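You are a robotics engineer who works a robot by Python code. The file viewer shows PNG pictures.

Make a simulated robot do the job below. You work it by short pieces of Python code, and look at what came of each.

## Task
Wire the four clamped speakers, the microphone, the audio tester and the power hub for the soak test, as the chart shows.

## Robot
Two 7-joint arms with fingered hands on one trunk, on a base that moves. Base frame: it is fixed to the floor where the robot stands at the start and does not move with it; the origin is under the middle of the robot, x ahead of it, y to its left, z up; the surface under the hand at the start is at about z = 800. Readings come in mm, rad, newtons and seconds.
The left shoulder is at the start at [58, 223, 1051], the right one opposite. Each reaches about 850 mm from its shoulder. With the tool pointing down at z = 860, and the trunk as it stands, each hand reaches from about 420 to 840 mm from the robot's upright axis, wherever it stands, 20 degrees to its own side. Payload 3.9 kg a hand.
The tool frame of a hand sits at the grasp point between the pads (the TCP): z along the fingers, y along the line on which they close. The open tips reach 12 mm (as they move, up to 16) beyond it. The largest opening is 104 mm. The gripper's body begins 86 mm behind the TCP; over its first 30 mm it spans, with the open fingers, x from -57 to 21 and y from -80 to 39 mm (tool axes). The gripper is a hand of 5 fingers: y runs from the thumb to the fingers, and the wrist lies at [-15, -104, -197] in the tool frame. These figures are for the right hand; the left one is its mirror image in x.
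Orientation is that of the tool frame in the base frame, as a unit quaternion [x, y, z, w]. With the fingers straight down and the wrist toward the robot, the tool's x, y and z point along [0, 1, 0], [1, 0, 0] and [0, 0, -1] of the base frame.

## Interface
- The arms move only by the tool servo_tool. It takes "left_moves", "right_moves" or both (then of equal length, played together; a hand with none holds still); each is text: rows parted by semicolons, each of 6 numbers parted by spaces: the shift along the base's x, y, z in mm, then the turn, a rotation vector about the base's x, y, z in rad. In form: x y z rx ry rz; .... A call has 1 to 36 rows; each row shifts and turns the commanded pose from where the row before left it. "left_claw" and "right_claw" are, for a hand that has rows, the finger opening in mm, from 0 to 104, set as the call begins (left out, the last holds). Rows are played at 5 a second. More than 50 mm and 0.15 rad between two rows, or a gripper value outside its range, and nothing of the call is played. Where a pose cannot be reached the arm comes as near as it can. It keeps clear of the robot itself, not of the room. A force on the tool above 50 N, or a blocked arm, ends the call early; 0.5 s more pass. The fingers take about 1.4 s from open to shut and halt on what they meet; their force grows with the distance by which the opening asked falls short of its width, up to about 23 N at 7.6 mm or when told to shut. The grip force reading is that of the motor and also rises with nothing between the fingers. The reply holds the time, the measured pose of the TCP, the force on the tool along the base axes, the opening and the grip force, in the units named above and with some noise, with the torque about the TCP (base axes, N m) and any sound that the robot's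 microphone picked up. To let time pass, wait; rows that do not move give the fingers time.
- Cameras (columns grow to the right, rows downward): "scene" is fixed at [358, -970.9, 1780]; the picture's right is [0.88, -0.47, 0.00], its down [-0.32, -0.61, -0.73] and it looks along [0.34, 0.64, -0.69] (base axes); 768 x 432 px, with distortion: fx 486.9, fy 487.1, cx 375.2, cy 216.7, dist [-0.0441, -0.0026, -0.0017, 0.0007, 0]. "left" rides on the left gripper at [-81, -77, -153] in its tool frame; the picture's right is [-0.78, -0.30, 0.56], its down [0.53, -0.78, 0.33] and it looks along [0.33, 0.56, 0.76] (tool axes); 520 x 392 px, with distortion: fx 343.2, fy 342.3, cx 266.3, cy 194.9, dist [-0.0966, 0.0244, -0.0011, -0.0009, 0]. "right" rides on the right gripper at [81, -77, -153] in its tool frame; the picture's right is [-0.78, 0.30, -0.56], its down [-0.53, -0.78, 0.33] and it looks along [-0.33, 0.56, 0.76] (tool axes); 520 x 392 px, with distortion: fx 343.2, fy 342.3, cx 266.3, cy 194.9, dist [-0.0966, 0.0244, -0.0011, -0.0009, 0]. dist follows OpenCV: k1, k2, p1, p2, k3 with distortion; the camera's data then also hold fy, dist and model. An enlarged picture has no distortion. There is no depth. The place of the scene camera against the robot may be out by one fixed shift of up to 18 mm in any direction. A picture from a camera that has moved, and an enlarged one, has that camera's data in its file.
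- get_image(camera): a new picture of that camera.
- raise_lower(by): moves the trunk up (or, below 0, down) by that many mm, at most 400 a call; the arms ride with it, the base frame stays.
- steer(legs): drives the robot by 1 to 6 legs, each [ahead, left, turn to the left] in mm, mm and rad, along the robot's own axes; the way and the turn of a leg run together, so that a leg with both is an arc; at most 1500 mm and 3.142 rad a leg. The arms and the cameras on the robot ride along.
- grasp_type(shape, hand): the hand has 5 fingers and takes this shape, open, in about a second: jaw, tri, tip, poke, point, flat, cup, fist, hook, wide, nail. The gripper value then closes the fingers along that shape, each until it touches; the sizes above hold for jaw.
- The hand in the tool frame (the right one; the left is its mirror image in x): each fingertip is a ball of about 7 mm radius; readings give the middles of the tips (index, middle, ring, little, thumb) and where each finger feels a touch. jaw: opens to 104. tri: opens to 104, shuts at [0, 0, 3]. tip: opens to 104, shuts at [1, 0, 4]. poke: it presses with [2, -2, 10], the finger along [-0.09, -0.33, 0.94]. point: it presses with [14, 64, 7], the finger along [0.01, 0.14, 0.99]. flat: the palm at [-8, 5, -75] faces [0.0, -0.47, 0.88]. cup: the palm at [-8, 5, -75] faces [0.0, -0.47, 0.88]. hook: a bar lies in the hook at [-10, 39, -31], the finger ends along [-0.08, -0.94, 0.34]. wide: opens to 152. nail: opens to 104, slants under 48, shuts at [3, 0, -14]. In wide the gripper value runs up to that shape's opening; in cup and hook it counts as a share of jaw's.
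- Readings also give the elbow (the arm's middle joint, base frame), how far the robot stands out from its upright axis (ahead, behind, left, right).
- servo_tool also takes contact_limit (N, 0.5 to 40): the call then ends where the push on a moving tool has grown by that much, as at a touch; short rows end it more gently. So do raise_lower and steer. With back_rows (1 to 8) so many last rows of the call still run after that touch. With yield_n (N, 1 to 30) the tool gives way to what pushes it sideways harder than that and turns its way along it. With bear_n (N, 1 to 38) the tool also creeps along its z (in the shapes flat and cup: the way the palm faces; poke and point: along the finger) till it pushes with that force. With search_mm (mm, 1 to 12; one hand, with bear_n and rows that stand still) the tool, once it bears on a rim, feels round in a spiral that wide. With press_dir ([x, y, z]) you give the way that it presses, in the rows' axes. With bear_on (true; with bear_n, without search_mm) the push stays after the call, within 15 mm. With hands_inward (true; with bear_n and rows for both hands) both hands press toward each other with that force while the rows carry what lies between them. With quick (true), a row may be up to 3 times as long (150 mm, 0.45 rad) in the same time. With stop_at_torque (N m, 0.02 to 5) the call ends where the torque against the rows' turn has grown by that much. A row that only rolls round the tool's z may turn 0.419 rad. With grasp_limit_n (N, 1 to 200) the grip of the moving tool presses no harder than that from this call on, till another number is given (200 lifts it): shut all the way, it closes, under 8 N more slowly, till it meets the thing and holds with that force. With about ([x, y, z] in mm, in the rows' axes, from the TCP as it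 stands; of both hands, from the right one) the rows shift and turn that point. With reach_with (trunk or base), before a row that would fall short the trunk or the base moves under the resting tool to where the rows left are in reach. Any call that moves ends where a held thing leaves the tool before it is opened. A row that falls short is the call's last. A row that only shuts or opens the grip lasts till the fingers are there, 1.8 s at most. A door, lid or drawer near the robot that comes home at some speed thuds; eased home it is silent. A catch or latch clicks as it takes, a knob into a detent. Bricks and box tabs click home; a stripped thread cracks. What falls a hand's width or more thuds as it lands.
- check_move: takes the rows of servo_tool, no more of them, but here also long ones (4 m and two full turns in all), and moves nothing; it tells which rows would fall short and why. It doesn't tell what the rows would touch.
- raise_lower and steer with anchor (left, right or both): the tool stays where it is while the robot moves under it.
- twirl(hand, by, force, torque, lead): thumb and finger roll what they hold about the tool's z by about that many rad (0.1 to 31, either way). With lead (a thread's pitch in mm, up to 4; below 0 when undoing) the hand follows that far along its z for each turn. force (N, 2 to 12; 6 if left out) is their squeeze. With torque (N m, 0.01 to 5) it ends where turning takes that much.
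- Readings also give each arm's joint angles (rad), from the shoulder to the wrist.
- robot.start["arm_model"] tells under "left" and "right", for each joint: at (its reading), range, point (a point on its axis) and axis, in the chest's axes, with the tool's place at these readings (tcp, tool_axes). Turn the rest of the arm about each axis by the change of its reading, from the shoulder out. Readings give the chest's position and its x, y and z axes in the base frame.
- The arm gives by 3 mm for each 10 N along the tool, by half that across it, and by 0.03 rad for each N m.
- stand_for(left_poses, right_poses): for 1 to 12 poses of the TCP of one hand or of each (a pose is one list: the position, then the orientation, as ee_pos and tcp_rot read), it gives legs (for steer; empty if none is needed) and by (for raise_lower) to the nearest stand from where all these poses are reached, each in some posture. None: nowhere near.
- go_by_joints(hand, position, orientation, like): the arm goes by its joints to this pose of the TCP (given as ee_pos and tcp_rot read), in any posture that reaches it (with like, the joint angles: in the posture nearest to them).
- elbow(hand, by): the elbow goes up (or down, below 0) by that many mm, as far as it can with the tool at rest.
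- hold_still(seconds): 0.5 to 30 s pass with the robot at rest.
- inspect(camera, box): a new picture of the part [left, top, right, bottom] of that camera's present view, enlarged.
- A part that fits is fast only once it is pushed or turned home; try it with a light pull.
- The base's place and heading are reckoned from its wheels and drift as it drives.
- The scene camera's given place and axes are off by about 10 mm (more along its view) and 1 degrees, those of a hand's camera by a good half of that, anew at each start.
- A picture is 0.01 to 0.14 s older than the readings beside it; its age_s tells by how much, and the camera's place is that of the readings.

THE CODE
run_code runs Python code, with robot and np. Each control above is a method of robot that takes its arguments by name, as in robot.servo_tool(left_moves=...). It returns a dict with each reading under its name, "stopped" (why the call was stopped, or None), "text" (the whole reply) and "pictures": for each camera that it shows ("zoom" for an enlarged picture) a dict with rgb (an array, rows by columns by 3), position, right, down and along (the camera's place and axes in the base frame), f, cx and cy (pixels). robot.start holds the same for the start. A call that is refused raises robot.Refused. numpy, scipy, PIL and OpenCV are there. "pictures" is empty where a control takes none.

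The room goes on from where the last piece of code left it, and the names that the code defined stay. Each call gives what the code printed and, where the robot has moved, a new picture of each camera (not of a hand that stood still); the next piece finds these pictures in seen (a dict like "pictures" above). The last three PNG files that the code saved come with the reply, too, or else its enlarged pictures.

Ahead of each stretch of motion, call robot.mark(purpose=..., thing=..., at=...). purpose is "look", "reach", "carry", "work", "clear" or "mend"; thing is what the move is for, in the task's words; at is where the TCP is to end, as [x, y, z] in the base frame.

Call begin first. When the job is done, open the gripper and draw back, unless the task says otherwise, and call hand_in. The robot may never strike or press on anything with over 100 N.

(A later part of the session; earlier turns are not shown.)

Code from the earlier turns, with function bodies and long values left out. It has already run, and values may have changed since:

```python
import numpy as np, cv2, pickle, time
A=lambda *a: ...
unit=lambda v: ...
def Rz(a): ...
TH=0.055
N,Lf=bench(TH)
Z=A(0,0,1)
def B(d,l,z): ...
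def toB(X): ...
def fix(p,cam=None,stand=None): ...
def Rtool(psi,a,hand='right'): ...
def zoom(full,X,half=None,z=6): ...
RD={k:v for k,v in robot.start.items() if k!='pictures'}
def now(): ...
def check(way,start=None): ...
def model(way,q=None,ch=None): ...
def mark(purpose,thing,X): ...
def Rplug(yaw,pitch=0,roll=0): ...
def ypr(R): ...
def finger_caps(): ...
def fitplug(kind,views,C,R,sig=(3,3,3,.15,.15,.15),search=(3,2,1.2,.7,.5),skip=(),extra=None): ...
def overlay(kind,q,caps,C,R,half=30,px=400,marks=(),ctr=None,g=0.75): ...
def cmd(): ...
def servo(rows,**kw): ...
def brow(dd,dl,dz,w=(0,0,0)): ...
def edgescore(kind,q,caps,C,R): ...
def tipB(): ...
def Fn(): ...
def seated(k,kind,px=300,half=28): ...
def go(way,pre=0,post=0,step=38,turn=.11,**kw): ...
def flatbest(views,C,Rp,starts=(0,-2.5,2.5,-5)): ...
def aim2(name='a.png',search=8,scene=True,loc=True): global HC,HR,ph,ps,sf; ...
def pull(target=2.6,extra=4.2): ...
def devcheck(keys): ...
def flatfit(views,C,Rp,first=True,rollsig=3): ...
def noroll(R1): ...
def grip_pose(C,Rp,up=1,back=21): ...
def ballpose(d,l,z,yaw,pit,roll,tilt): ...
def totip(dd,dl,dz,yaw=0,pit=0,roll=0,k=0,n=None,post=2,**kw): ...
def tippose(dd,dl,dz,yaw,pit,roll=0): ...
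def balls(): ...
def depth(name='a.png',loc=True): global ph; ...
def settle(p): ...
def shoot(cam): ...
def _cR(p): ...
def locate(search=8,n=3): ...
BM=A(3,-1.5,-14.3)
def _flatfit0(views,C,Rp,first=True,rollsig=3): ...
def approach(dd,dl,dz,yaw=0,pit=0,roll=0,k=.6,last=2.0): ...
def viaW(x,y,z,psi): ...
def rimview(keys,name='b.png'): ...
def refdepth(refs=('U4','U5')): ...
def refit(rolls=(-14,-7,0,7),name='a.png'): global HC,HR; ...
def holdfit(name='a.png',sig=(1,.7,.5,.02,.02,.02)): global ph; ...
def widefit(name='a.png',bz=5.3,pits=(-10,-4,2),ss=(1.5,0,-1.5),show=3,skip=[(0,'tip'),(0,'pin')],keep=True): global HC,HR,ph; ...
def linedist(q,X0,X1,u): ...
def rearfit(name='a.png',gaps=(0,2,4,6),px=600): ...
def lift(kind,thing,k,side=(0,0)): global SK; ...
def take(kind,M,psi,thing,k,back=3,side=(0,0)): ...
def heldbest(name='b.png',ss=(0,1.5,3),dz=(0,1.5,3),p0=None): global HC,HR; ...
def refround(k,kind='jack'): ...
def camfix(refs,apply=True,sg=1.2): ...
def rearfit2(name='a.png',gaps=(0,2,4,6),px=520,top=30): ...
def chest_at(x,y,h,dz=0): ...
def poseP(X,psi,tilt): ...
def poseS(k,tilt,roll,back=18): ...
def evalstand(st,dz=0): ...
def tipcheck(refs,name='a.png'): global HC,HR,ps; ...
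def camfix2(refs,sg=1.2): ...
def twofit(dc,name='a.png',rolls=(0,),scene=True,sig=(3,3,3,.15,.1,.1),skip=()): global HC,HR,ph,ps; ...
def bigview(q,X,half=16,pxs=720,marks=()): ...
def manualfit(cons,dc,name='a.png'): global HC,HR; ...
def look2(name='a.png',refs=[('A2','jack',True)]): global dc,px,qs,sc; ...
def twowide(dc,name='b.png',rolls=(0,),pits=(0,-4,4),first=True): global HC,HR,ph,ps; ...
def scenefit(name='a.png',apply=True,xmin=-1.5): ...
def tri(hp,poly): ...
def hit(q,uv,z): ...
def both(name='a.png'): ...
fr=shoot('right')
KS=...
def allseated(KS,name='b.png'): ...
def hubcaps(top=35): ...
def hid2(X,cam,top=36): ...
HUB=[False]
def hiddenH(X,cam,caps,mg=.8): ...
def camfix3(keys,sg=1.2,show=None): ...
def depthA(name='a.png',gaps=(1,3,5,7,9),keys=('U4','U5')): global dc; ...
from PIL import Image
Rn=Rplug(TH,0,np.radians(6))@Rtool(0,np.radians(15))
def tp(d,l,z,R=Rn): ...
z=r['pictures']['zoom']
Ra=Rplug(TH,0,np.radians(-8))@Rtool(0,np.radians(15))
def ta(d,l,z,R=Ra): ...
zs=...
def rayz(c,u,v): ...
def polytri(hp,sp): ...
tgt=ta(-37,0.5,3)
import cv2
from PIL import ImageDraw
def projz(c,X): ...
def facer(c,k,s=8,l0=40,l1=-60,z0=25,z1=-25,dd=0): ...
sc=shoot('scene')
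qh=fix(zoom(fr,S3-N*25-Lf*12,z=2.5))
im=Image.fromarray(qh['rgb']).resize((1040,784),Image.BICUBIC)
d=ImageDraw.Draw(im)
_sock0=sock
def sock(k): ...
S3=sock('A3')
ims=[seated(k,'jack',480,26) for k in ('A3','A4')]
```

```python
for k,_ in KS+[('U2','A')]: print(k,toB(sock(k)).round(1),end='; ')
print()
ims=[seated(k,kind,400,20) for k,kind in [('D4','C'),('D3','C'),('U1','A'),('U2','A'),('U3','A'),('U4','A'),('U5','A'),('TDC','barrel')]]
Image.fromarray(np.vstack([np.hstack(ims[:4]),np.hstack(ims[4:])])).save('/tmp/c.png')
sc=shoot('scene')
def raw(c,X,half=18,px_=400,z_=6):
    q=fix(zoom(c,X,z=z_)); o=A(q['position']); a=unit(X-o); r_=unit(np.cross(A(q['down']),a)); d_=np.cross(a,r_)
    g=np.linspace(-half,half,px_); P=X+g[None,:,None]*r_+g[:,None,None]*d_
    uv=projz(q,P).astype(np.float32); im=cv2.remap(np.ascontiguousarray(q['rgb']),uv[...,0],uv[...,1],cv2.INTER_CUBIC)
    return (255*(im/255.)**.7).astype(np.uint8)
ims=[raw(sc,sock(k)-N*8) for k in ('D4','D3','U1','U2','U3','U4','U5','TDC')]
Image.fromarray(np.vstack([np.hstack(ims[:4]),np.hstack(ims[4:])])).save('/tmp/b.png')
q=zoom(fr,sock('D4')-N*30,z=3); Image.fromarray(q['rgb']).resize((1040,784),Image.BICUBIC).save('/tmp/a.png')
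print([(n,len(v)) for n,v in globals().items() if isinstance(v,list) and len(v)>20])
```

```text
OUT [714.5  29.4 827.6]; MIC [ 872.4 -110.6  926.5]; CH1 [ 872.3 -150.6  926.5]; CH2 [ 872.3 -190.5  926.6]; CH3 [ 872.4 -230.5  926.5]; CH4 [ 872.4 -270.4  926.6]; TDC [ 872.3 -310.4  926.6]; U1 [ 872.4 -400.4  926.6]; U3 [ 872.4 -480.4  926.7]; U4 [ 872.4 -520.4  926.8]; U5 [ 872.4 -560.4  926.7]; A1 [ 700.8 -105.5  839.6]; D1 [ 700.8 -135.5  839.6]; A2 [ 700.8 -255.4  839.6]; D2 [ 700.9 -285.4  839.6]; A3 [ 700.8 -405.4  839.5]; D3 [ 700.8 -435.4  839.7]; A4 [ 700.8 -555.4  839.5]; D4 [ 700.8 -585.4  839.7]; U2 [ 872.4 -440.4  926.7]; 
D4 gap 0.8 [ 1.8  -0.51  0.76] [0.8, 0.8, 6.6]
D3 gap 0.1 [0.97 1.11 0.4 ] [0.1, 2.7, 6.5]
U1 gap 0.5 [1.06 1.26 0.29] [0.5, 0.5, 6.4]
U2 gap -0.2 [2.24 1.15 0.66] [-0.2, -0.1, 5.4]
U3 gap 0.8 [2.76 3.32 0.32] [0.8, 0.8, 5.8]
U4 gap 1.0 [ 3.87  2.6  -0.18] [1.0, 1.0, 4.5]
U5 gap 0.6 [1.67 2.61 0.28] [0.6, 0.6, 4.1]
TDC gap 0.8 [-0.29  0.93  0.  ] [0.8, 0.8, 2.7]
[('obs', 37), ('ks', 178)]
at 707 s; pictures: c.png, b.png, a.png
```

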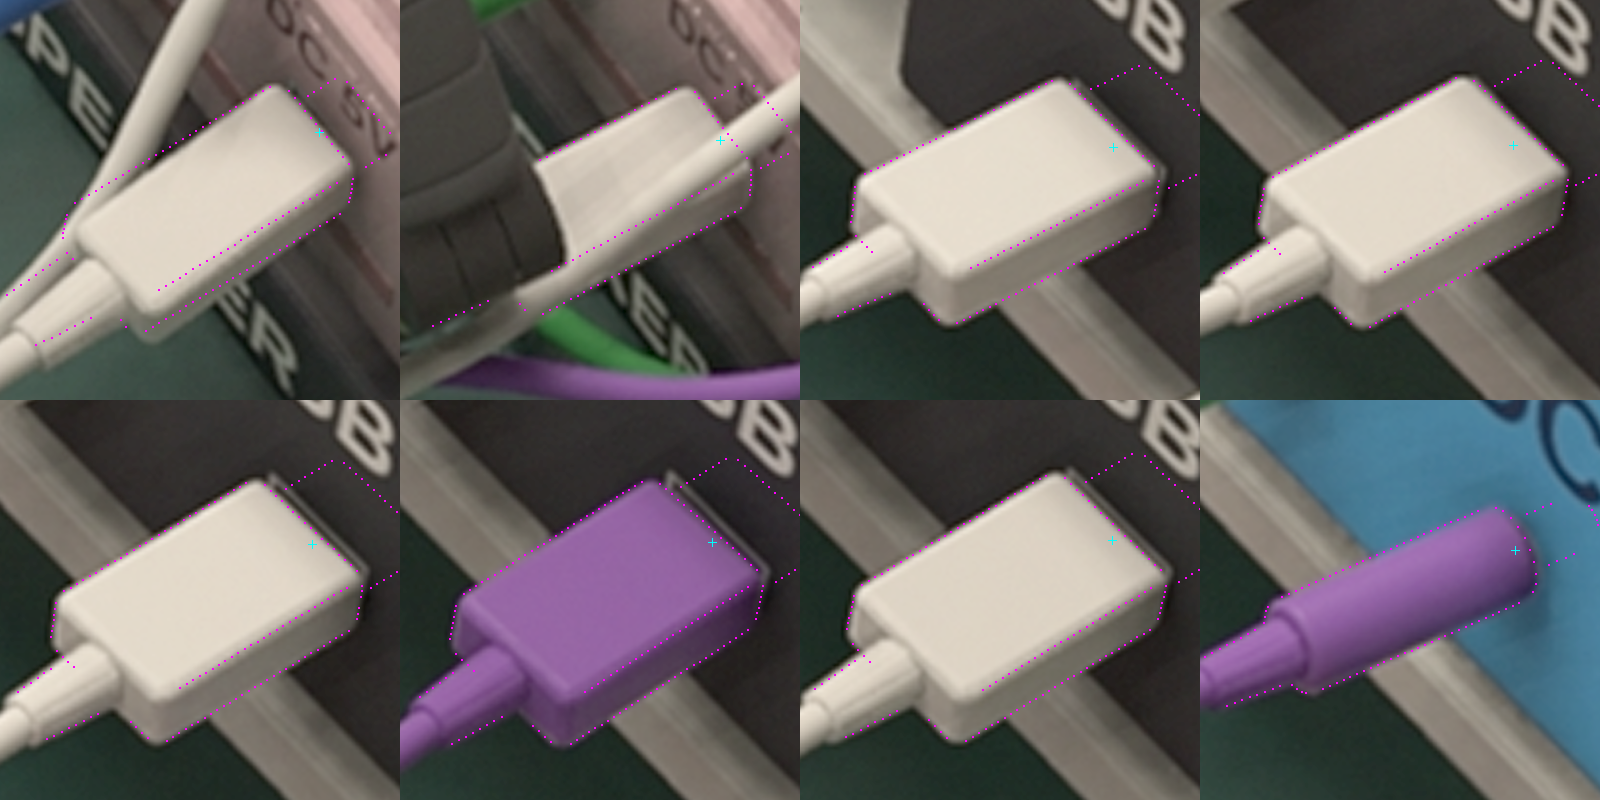

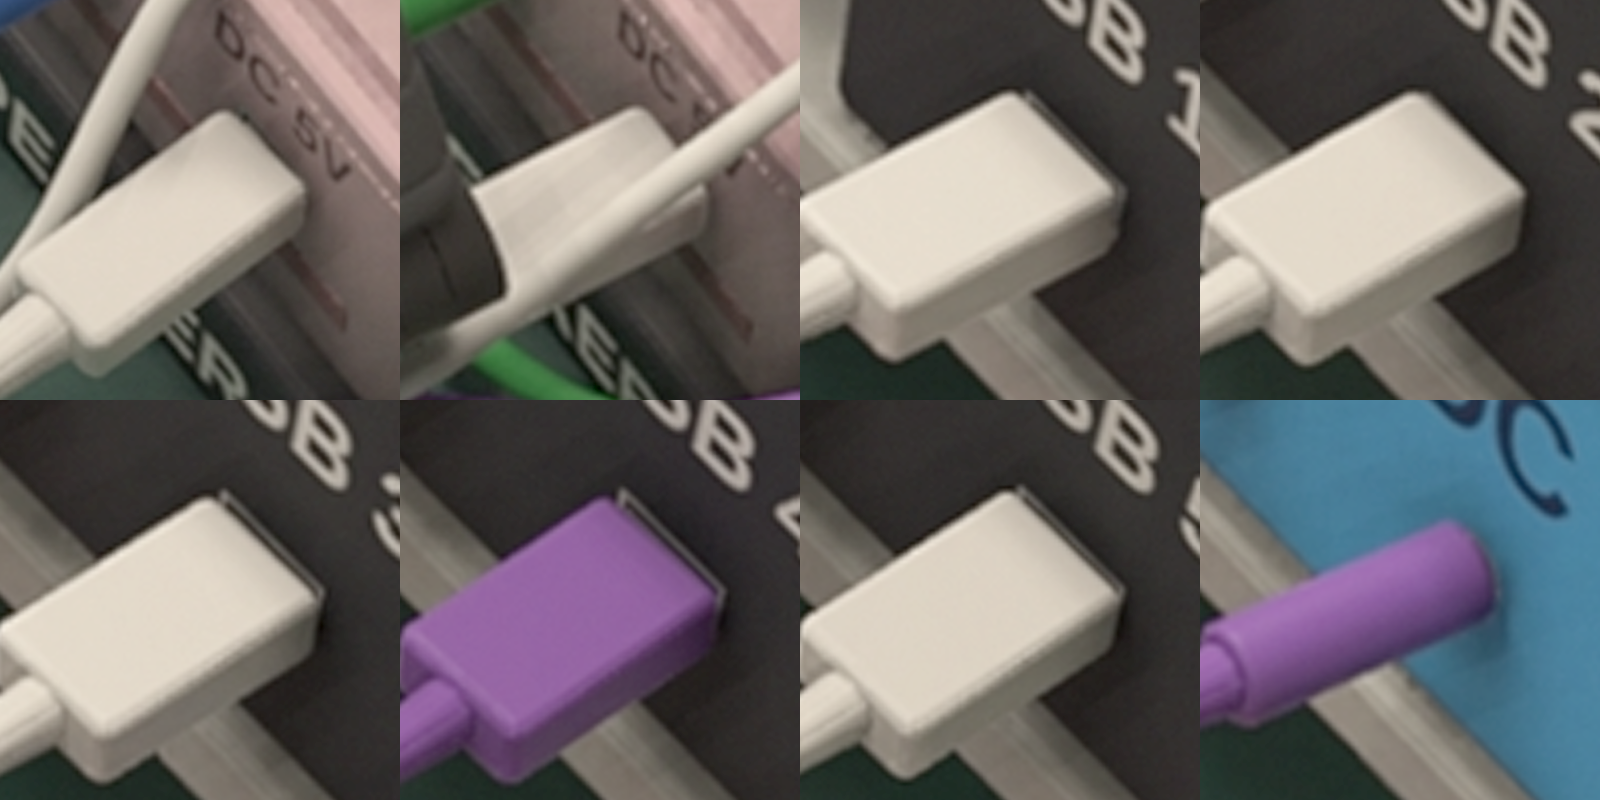

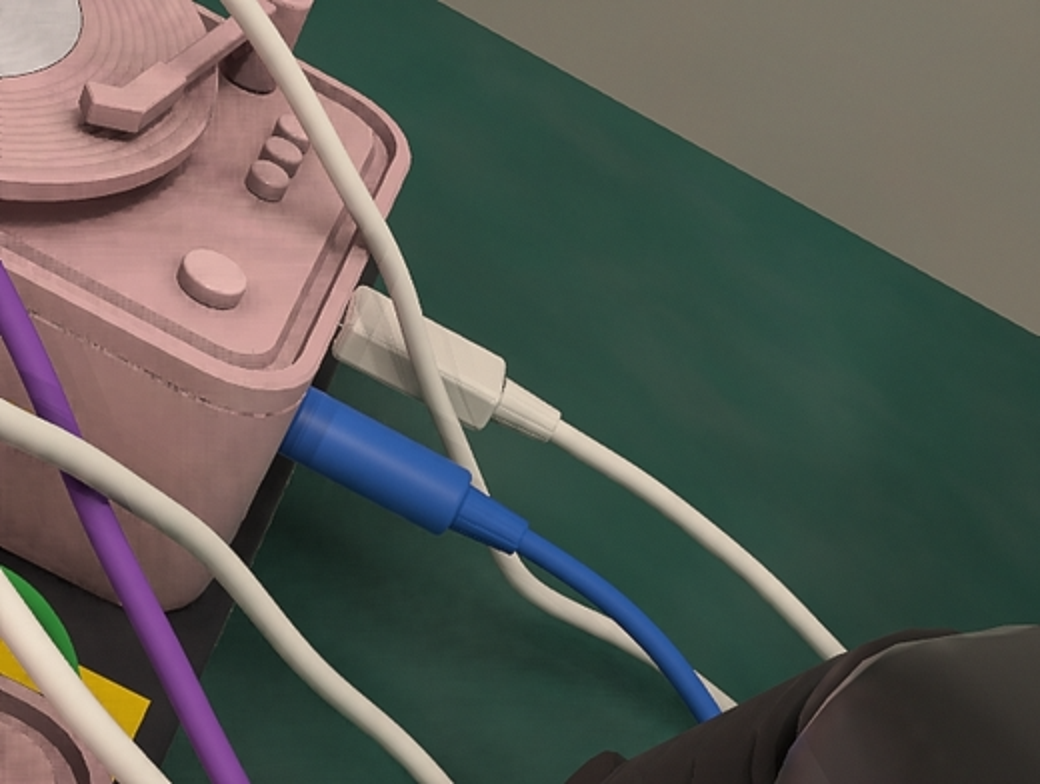

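```python
HUB[0]=True; SK='U4'; KIND='A'
def tk(k,d,l,z,R): return sock(k)+N*d+Lf*l+Z*z-R@BM
Pc,Rc=cmd()
way=[(Pc+Z*30,Rc),(tk('A3',-25,-15,100,Ra),Ra),(tk('U4',-62,8,34,Rn),Rn),(tk('U4',-37,0.5,20,Rn),Rn),(tk('U4',-36,0.5,3.5,Rn),Rn)]
print(check(way+[(tk('U4',-24,3,3,Rn),Rn)],cmd()))
mark('reach','purple lead USB-A plug in hub USB 4',way[-1][0])
go(way,post=1,step=32,right_claw=14)
print(balls().round(1))
try: depthA(gaps=(0.3,1.2,2.5),keys=('U2','U1'))
except Exception as e:
    print(repr(e)); depthA(gaps=(0.3,1.2,2.5),keys=('U5','U3'))
```

```text
every row is in reach
right fingertips at the last pose, as now bent (base frame): [[870.0, -510.0, 929.0], [850.0, -497.0, 959.0], [832.0, -495.0, 964.0], [820.0, -495.0, 967.0], [869.0, -483.0, 932.0]]
t 710.2  tcpB [ 837.6 -520.8  916.4] F [0.0, 0.0, -0.4] w 14.3 gf 0.1 touch None
[-35.6  -0.4   4.3]
   settled by [ 1.1 -1.8 -0. ]
 NO landmarks
   U2 known [0.7 0.1 0.1] [-3.4 -3.1  0. ] seen off by [ 1.1  -0.12  0.06] ray [-0.17  0.16]
   U1 known [-0.5  0.1  0. ] [0.7 1.2 0.3] seen off by [1.41 0.67 0.03] ray [-0.18  0.39]
   camera is off by [-1.29 -0.1  -0.67] sd [0.32 0.36 1.01]
 front [ 0.9 -0.4 -0.3] ypr [ 2.3  0.8 -4. ] balls [-35.8  -2.2   3.6] cmd-meas [-0.2  2.8 -0.1] [(4.3, 0.9), (4.2, 0.9), (2.8, -4.2)]
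at 710 s; pictures: scene, right, a.png
```

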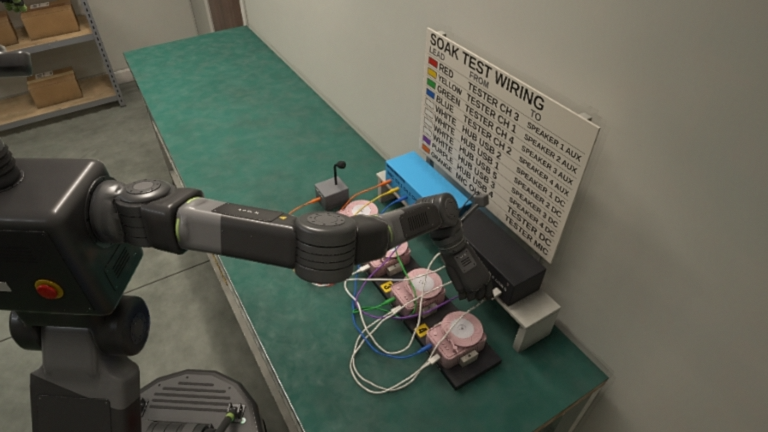

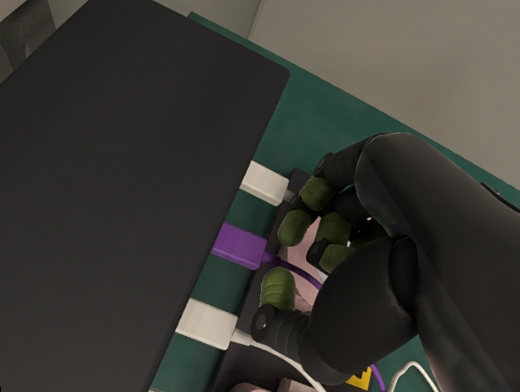

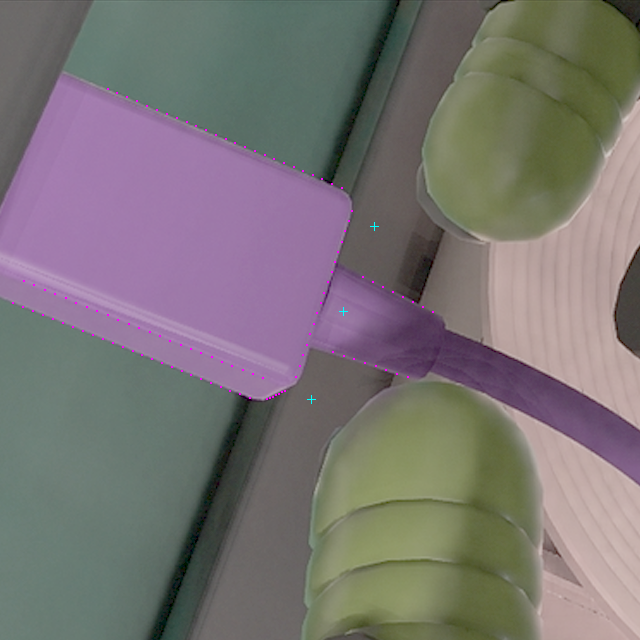

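```python
mark('work','purple lead USB-A plug home in hub USB 4',cmd()[0]+N*12)
servo([brow(1,0,0),np.zeros(6)],right_claw=0,grasp_limit_n=13)
print(balls().round(1))
servo([brow(2.5,0.4,0),brow(2,0.6,-0.2),brow(2,0.6,-0.2),brow(2,0.6,-0.2),brow(1.5,0.4,0),brow(1,0.3,0),np.zeros(6)],right_claw=0,grasp_limit_n=200)
print(Fn(),balls().round(1))
depthA(gaps=(0,1.2,2.5),keys=('U2','U1'))
```

```text
t 712.0  tcpB [ 837.8 -522.1  916.8] F [-1.6, -0.7, 0.2] w 0.0 gf 13.0 touch {0: [3.5, 0.9, -7.3], 4: [4.6, -4.6, -8.2]}
    off the command by [-0.27 -2.22  1.2 ] [0.3  5.04 3.51]
[-35.3  -1.7   4.7]
t 713.6  tcpB [ 842.3 -521.4  917.1] F [-15.4, 0.2, 0.9] w 0.0 gf 23.2 touch {0: [2.4, 1.2, -8.1], 4: [-0.6, -3.3, -8.8]}
    off the command by [-6.79 -4.62  2.1 ] [-4.58  1.47 -5.41]
15.389129426972795 [-30.9  -1.    5. ]
   settled by [ 0.6  1.2 -0.4]
 NO landmarks
   U2 known [0.7 0.1 0.1] [-3.4 -3.1  0. ] seen off by [1.69 0.46 0.01] ray [-0.2   0.15]
   U1 known [-0.5  0.1  0. ] [0.7 1.2 0.3] seen off by [1.3  0.37 0.05] ray [-0.2   0.38]
   camera is off by [-1.37 -0.45  0.19] sd [0.34 0.35 1.01]
 front [ 0.9  0.6 -0.4] ypr [0.7 0.6 0.9] balls [-31.7  -0.3   4.8] cmd-meas [ 7.7  3.7 -1.9] [(4.9, 0.9), (4.3, -1.0), (4.1, -3.8)]
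at 714 s; pictures: scene, right, a.png
```

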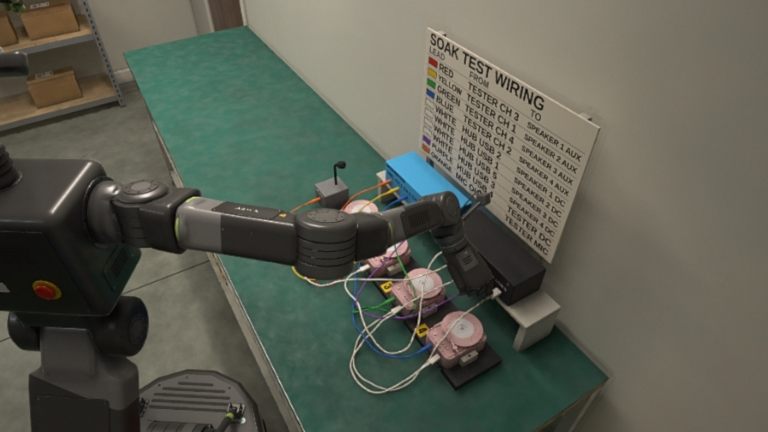

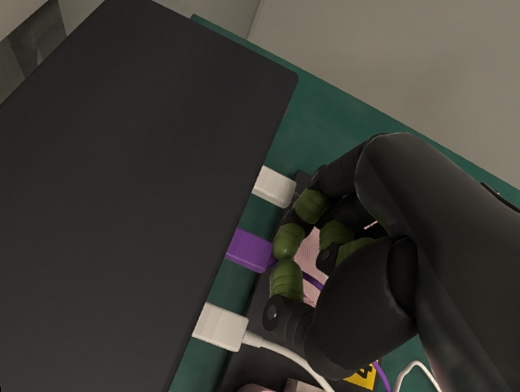

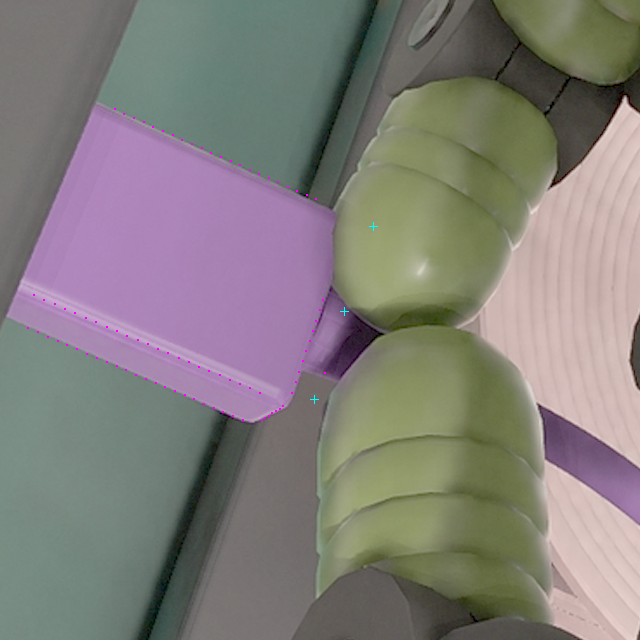

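```python
def handdepth(keys,name='a.png',kind='A'):
    global SK
    f_=shoot('right'); caps=[(a,b,r*.85) for a,b,r in finger_caps()]; ims=[]; res={}
    for k in keys:
        q=fix(zoom(f_,sock(k)-N*22,z=5)); out=[]
        def ex(C,Rp):
            X=C+Rp[:,0]*((sock(k)-C)@N)-sock(k); return [X@Lf/2,X[2]/.2]
        for g in (-2,-.5,1,2.5):
            Rp=Rplug(TH,0,0)
            try: C,R1,inf=fitplug(kind,[(q,caps)],sock(k)-Rp[:,0]*g,Rp,sig=(3,1.5,1.5,.05,.02,.05),search=(2,1.2,.7,.5),extra=ex,skip=[(0,'tip'),(0,'pin'),(0,'front')])
            except Exception: continue
            out.append((edgescore(kind,q,caps,C,R1),C,R1))
        out.sort(key=lambda o:-o[0]); s_,C,R1=out[0]
        print(k,(toB(C)-toB(sock(k))).round(2),ypr(Rz(-TH)@R1).round(1),round(s_,1)); res[k]=C
        ims.append(np.asarray(overlay(kind,q,caps,C,R1,20,420,[],ctr=sock(k)-N*22,g=.45)))
    Image.fromarray(np.hstack(ims)).save('/tmp/'+name); return res
handdepth(('U3','U4','U5'))
sc=shoot('scene')
Image.fromarray(np.hstack([raw(sc,sock(k)-N*8) for k in ('U3','U4','U5')])).save('/tmp/b.png')
```

```text
settled by [ 1.4  0.4 -0.2]
U3 [ 1.67  0.9  -0.03] [ 1.2  0.8 -1.6] 5.8
U4 [ 2.31  1.23 -0.08] [1.  1.1 1. ] 4.5
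U5 [ 1.69  1.18 -0.08] [ 0.2  2.2 -3. ] 4.6
at 714 s; pictures: a.png, b.png
```

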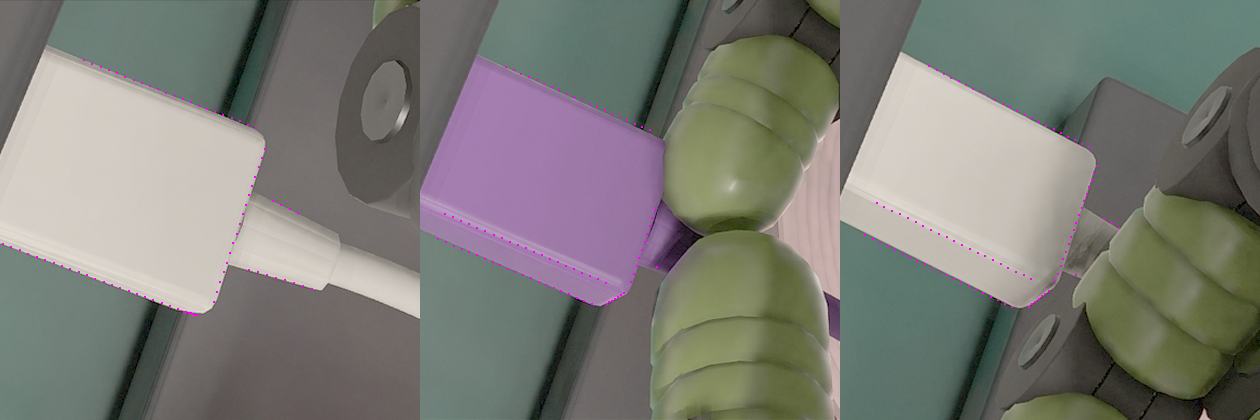

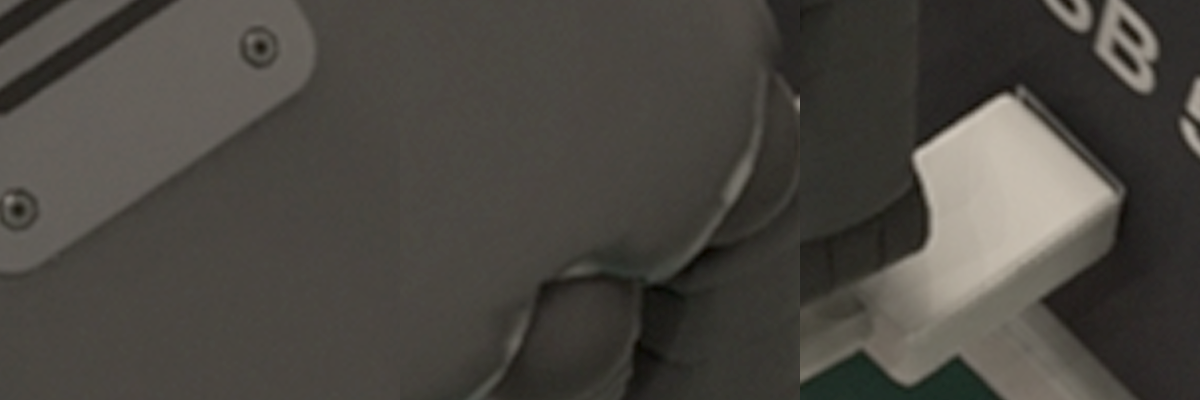

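```python
mark('work','light pull on the USB 4 plug',now()[0]-N*3)
pull(extra=3.2)
handdepth(('U3','U4','U5'))
```

```text
t 714.8  tcpB [ 841.7 -521.5  916.7] F [2.34, -0.2, 1.03] w 0.0 gf 22.6 touch {0: [2.8, 1.1, -8.3], 4: [-0.2, -4.0, -7.8]}
    off the command by [ 2.07 -1.2   0.82] [-1.92  2.94  5.12]
   pull 2.3 N
   settled by [-0.6  0.3 -2.1]
U3 [ 1.96  0.09 -0.04] [ 1.3  0.9 -2.8] 5.8
U4 [ 2.4   0.71 -0.11] [0.4 1.7 1.5] 4.0
U5 [ 1.98  0.78 -0.09] [ 0.1  2.3 -2.9] 4.3
at 715 s; pictures: scene, left, a.png
```

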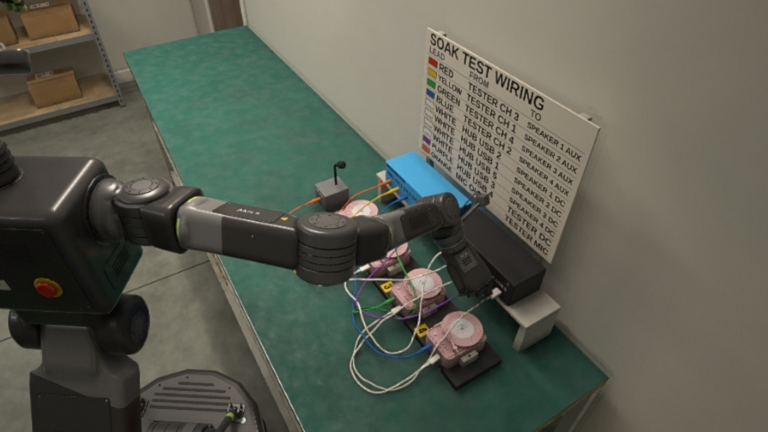

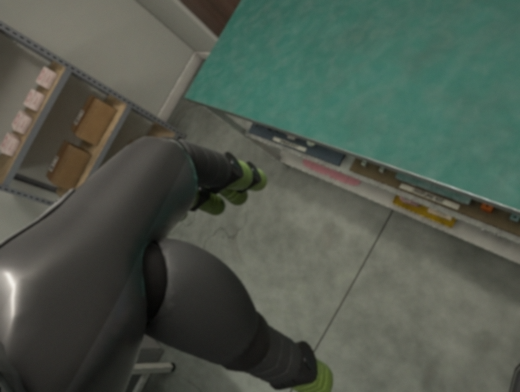

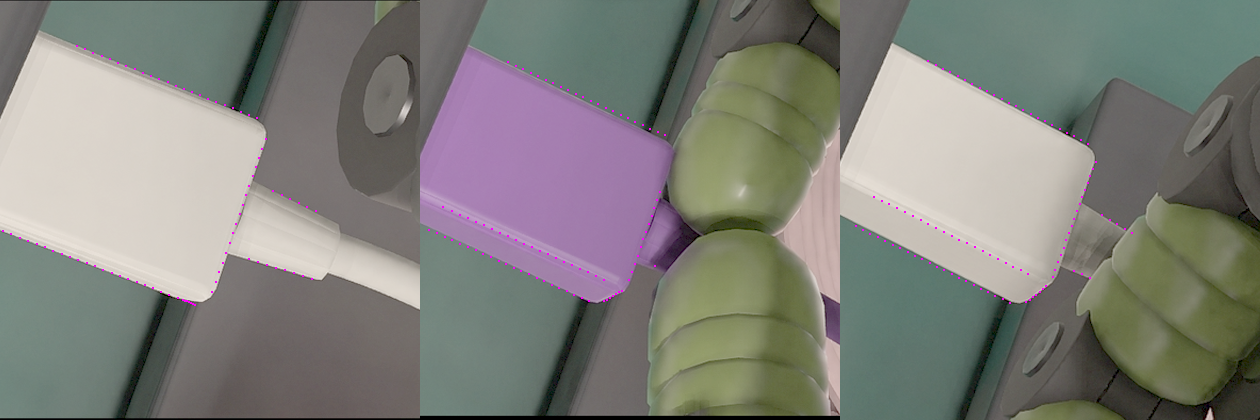

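```python
Pc,Rc=cmd()
fin=B(585,-610,1020)
way=[(Pc-N*12+Z*45,Rc),(fin,Rc)]
print(check(way,cmd()))
m=model(way)
mark('clear','purple lead in hub USB 4',fin)
servo([brow(1.5,0,0),brow(0,0,3),brow(0,0,10),brow(-4,0,14)],right_claw=13)
go(way,post=1,step=40,right_claw=104)
locate(n=2)
HUB[0]=False
K3=KS+[('U2','A')]
try: allseated(K3)
except Exception as e: print(repr(e))
```

```text
every row is in reach
right fingertips at the last pose, as now bent (base frame): [[610.0, -601.0, 1033.0], [587.0, -599.0, 1075.0], [568.0, -597.0, 1077.0], [555.0, -597.0, 1079.0], [606.0, -588.0, 1036.0]]
   [ 853. -478.  961.] [ 0.68  1.97 -1.36  1.34 -1.74  1.09 -0.87] err 0.0 margin 0.60 elbow [ 520. -476. 1297.]
   [ 615. -580. 1020.] [ 0.14  2.57 -1.85  2.07 -1.89  0.2  -0.43] err 9.6 margin 0.00 elbow [ 435. -395. 1471.]
t 716.1  tcpB [ 837.1 -522.4  944.6] F [0.0, -0.3, -0.5] w 12.7 gf 0.1 touch None
    off the command by [ 0.07 -2.14  1.72] [-1.92  2.94  5.12]
t 720.9  tcpB [ 584.6 -610.8 1020. ] F [-0.4, -0.1, 0.3] w 96.6 gf 0.0 touch None
 landmarks ['dsc4', 'l4'] (0.51, []) ex [ 0.7  0.2 -0.1 -0.1  1.6 -2.3] st [-8.18 -0.59 23.82]
ValueError('matmul: Input operand 1 has a mismatch in its core dimension 0, with gufunc signature (n?,k),(k,m?)->(n?,m?) (size 3 is different from 0)')
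at 724 s; pictures: scene, right, 2548_zoom.png, 2549_zoom.png, 2551_zoom.png
```

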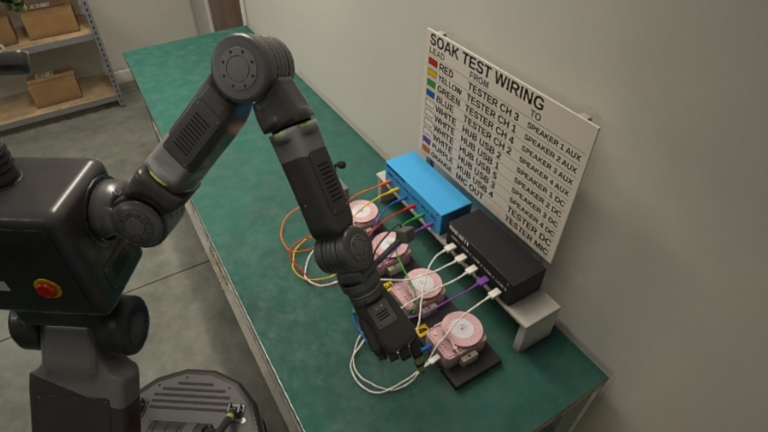

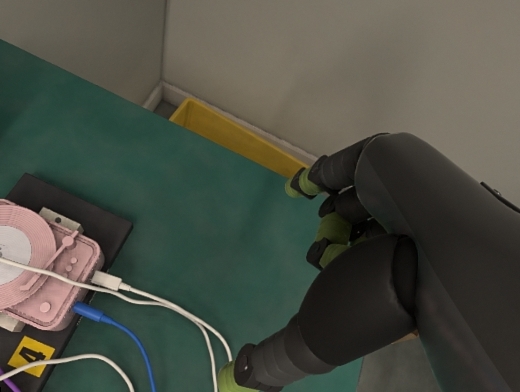

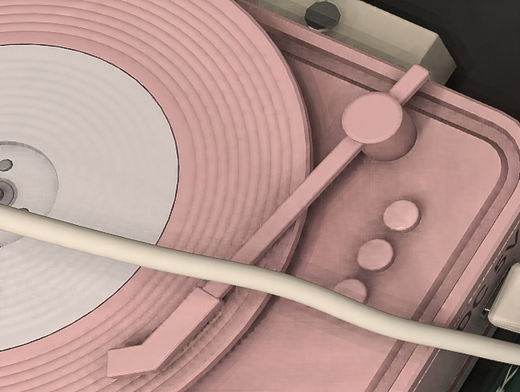

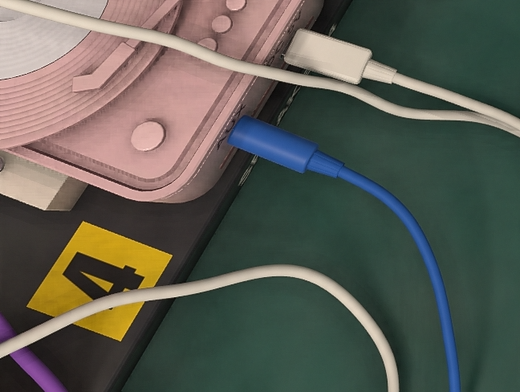

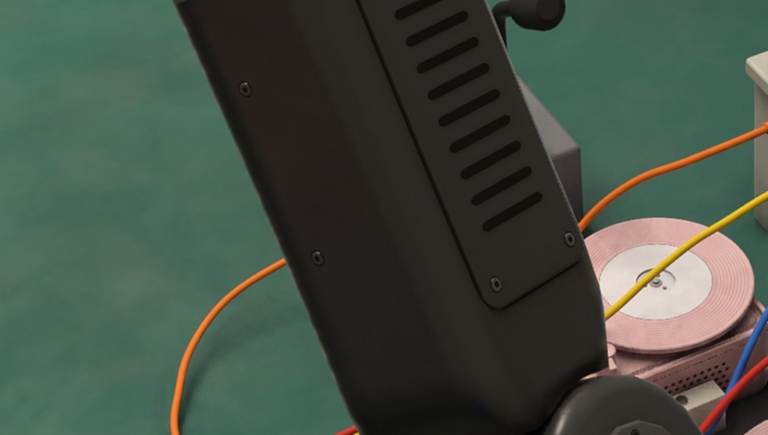

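```python
allseated([k for k in K3 if k[0] in ('MIC','CH1','CH2','CH3','CH4','TDC','U1','U2','U3','U4','U5','D4')])
handdepth(('D4',),name='a.png',kind='C')
handdepth(('A4',),name='c.png',kind='jack')
f_=shoot('right')
Image.fromarray(np.hstack([raw(f_,sock('D4')-N*8,16,600),raw(f_,sock('A4')-N*8,16,600)])).save('/tmp/c.png')
```

```text
MIC gap -0.2 [ 0.95 -0.1   0.  ] [-0.2, -0.2, 3.4]
CH1 gap -0.2 [ 0.81 -0.39  0.  ] [-0.2, -0.2, 2.7]
CH2 gap -0.1 [ 1.37  0.87 -0.01] [-0.1, -0.1, 2.9]
CH3 gap -0.2 [ 0.09  0.05 -0.  ] [-0.2, -0.2, 2.1]
CH4 gap -0.2 [ 1.05  0.71 -0.01] [-0.2, -0.2, 2.4]
TDC gap 0.8 [-0.13  0.87  0.  ] [0.8, 0.8, 2.7]
U1 gap 0.5 [1.15 1.1  0.2 ] [0.5, 0.5, 6.3]
U3 gap 0.8 [2.7  3.35 0.28] [0.8, 0.8, 4.6]
U4 gap -0.3 [ 0.43  4.69 -0.09] [-0.3, -0.1, 6.5]
U5 gap 0.7 [2.51 3.43 0.25] [0.7, 0.7, 6.3]
D4 gap 0.8 [5.04 1.39 0.03] [0.8, 0.8, 9.8]
U2 gap -0.2 [2.25 1.14 0.64] [-0.2, -0.1, 4.7]
D4 [-0.54 -0.52 -0.04] [3.8 0.1 1. ] 5.0
A4 [ 0.97 -0.31  0.  ] [-0.   0.1 -0. ] 4.2
at 739 s; pictures: b.png, a.png, c.png
```

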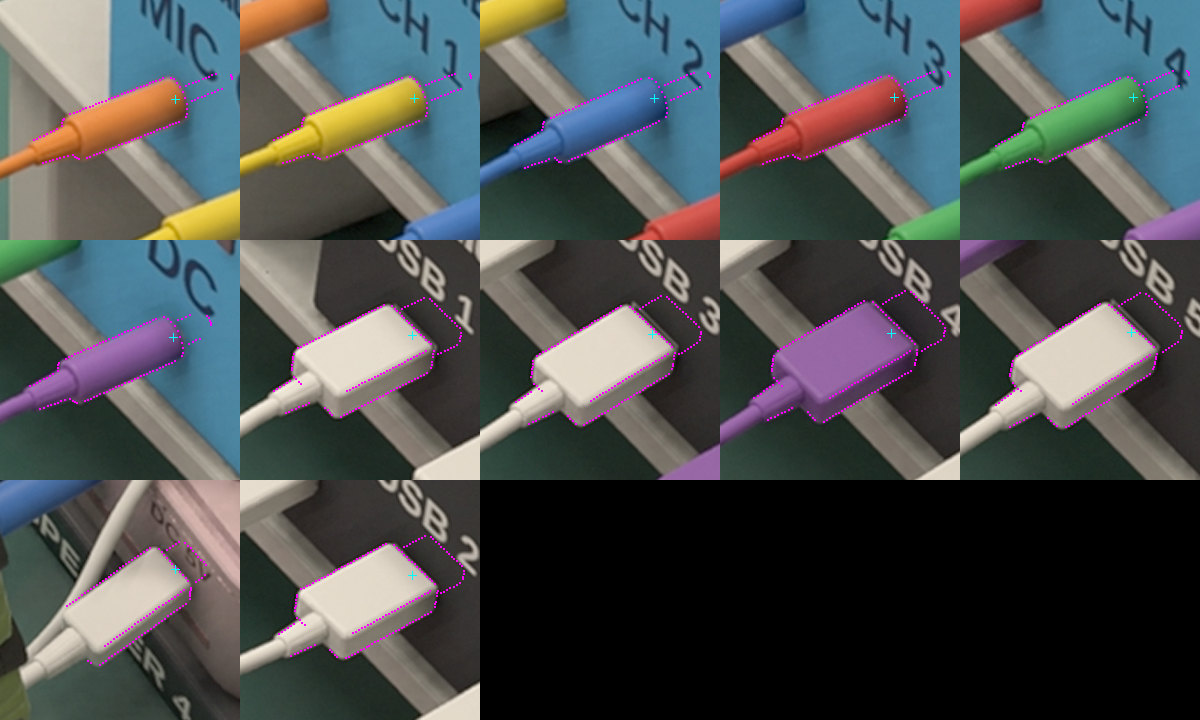

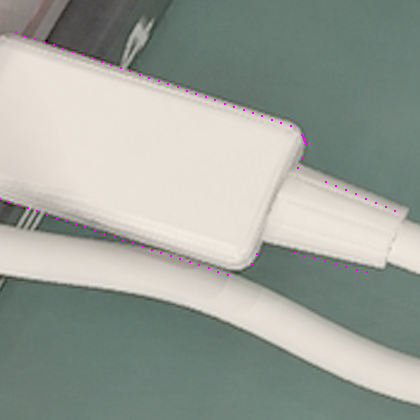

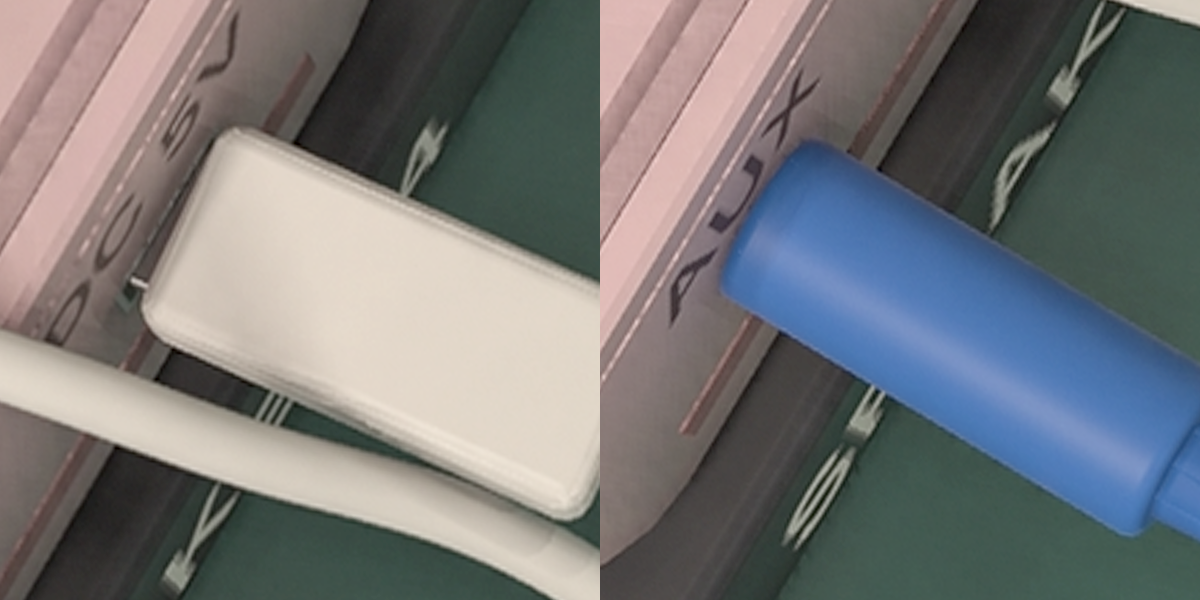

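```python
D4=sock('D4')
qh=fix(zoom(shoot('right'),D4-N*25,z=4)); qs_=fix(zoom(shoot('scene'),D4-N*25,z=8))
Image.fromarray(qh['rgb']).resize((1040,784),Image.BICUBIC).save('/tmp/a.png')
Image.fromarray(qs_['rgb']).resize((1536,870),Image.BICUBIC).save('/tmp/c.png')
print(qs_['rgb'].shape)
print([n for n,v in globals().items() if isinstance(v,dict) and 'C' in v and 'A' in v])
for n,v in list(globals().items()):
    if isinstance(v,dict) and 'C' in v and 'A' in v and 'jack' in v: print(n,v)
```

```text
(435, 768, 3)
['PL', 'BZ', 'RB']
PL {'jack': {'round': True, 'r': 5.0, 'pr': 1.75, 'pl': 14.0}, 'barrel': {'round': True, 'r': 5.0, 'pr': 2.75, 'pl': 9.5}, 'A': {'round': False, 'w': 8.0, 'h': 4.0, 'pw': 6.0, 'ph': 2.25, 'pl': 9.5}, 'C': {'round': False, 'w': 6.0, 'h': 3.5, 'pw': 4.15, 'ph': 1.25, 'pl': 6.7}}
at 741 s; pictures: a.png, c.png
```

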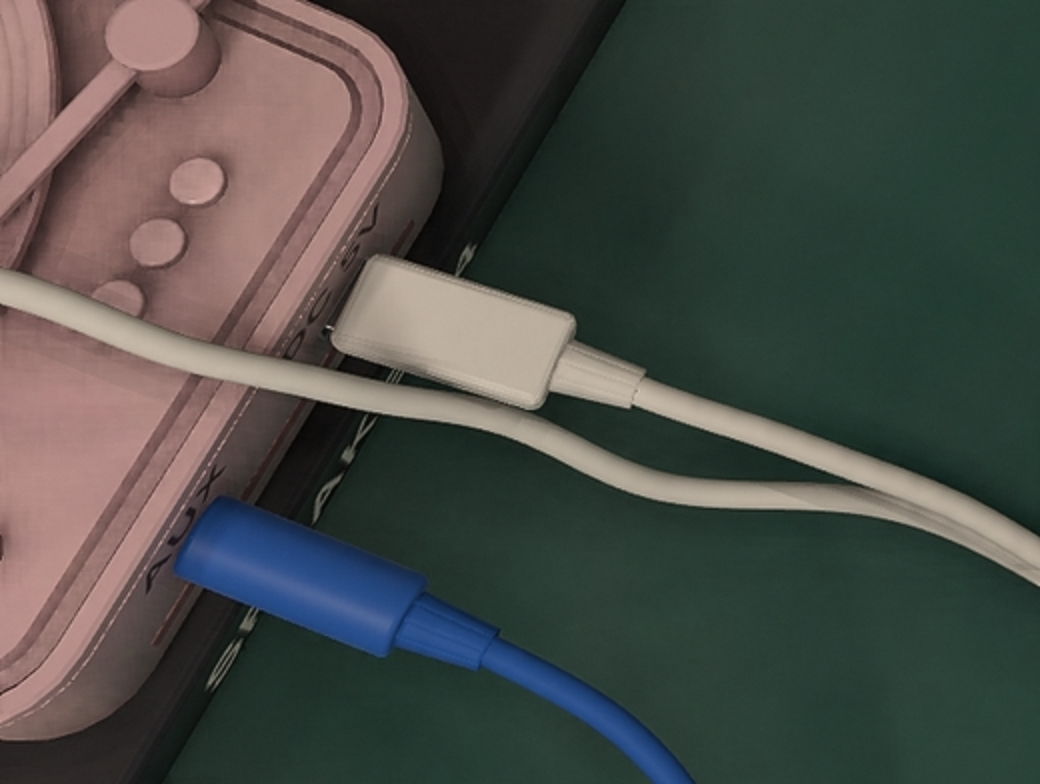

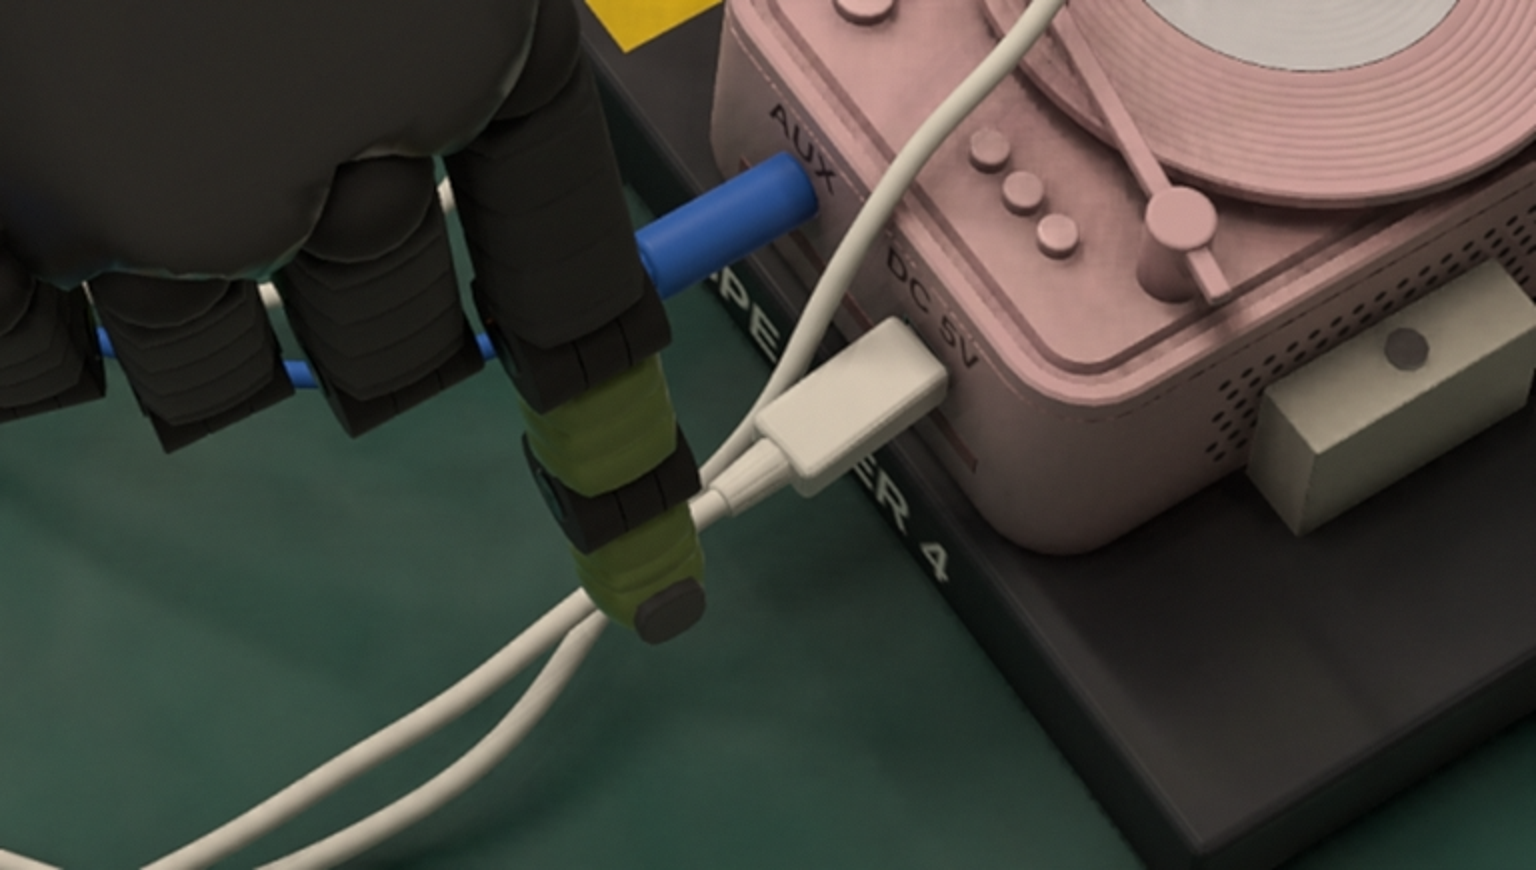

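```python
zs=qs_; S3=D4
print('relief end'); polytri([(638,388)],[(715,495),(728,508)])
print('strand'); polytri([(250,372),(400,400),(520,425),(600,465),(680,492),(780,495)],[(1050,10),(930,140),(860,230),(800,350),(750,430),(700,480),(640,560),(570,645),(480,765),(350,845)])
print('cord'); polytri([(750,425),(850,462),(950,500)],[(700,510),(590,600),(450,700),(300,800),(160,870)])
SK='D4'; KIND='C'
Rd=Rplug(TH,0,np.radians(9))@Rtool(0,np.radians(15))
way=[(tk('D4',-48,-4,55,Rd),Rd),(tk('D4',-37,-1,18,Rd),Rd),(tk('D4',-36,-1,3,Rd),Rd)]
print(check(way+[(tk('D4',-24,2,3,Rd),Rd)],cmd()))
print(RD['right_joint angles'])
Image.fromarray(qh['rgb']).save('/tmp/a.png')
```

```text
relief end
0.0 [-36.  -4.  -3.]
strand
0.0 [ 1. 13. 20.]
0.1 [-13.   8.   6.]
0.0 [-25.   5.  -7.]
0.1 [-35.   5. -17.]
0.1 [-45.   4. -26.]
0.0 [-57.  -1. -27.]
cord
0.1 [-51.  -5.  -4.]
0.1 [-64.  -6.  -6.]
0.0 [-78.  -7.  -9.]
every row is in reach
right fingertips at the last pose, as now bent (base frame): [[704.0, -621.0, 817.0], [681.0, -569.0, 873.0], [663.0, -567.0, 877.0], [650.0, -567.0, 879.0], [700.0, -507.0, 836.0]]
[-0.232, 2.487, -1.861, 2.066, -1.25, -0.166, -0.895]
at 743 s; pictures: scene, a.png
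```

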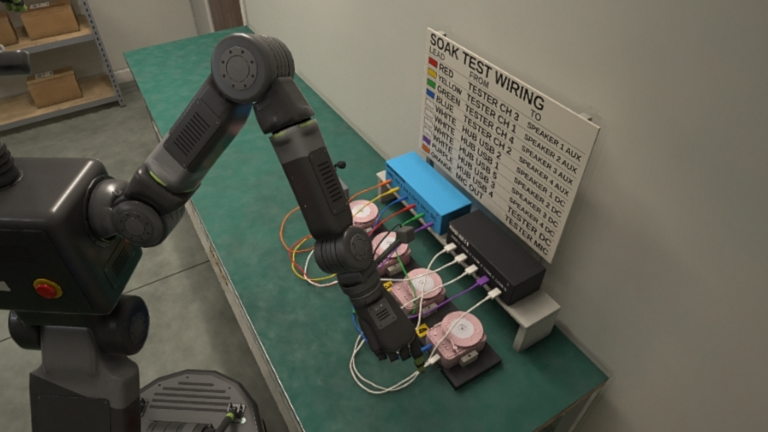

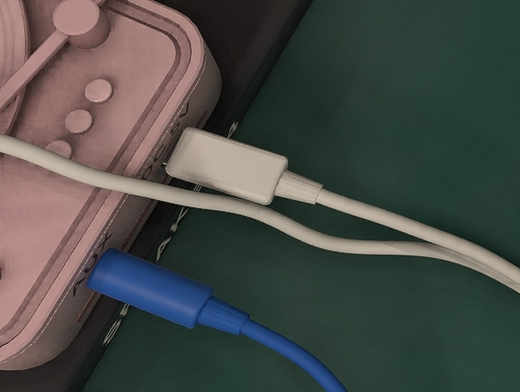

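```python
Rd=Rplug(TH,0,np.radians(10))@Rtool(0,np.radians(15))
way=[(tk('D4',-48,-4,55,Rd),Rd),(tk('D4',-37,-2,18,Rd),Rd),(tk('D4',-36,-2,2,Rd),Rd)]
mark('reach','white lead USB-C plug in speaker 4 DC',way[-1][0])
go(way,post=1,step=27,right_claw=13)
locate(n=2)
print(balls().round(1),'cmd-meas',toB(cmd()[0]-now()[0]).round(1))
res=handdepth(('D4',),name='a.png',kind='C')
res=handdepth(('A4',),name='b.png',kind='jack')
q=fix(zoom(shoot('right'),D4-N*28,z=3.5)); Image.fromarray(q['rgb']).resize((1040,784),Image.BICUBIC).save('/tmp/c.png')
```

```text
t 745.4  tcpB [ 666.5 -587.2  827.9] F [-0.4, -0.6, 0.1] w 14.1 gf 0.1 touch None
   settled by [ 0.  -0.5 -1.9]
 landmarks ['dsc4'] (0.07, []) ex [ 0.2  0.3  0.1 -0.3  0.2 -0.2] st [-8.25 -0.49 23.73]
[-35.5  -3.    0.8] cmd-meas [-0.6  1.1  1.2]
D4 [ 0.51 -0.08 -0.09] [ 4.8  0.4 -4.6] 4.8
A4 [ 1.07 -0.17 -0.  ] [-0.1  0.4  0. ] 3.7
at 745 s; pictures: scene, right, a.png, b.png, c.png
```

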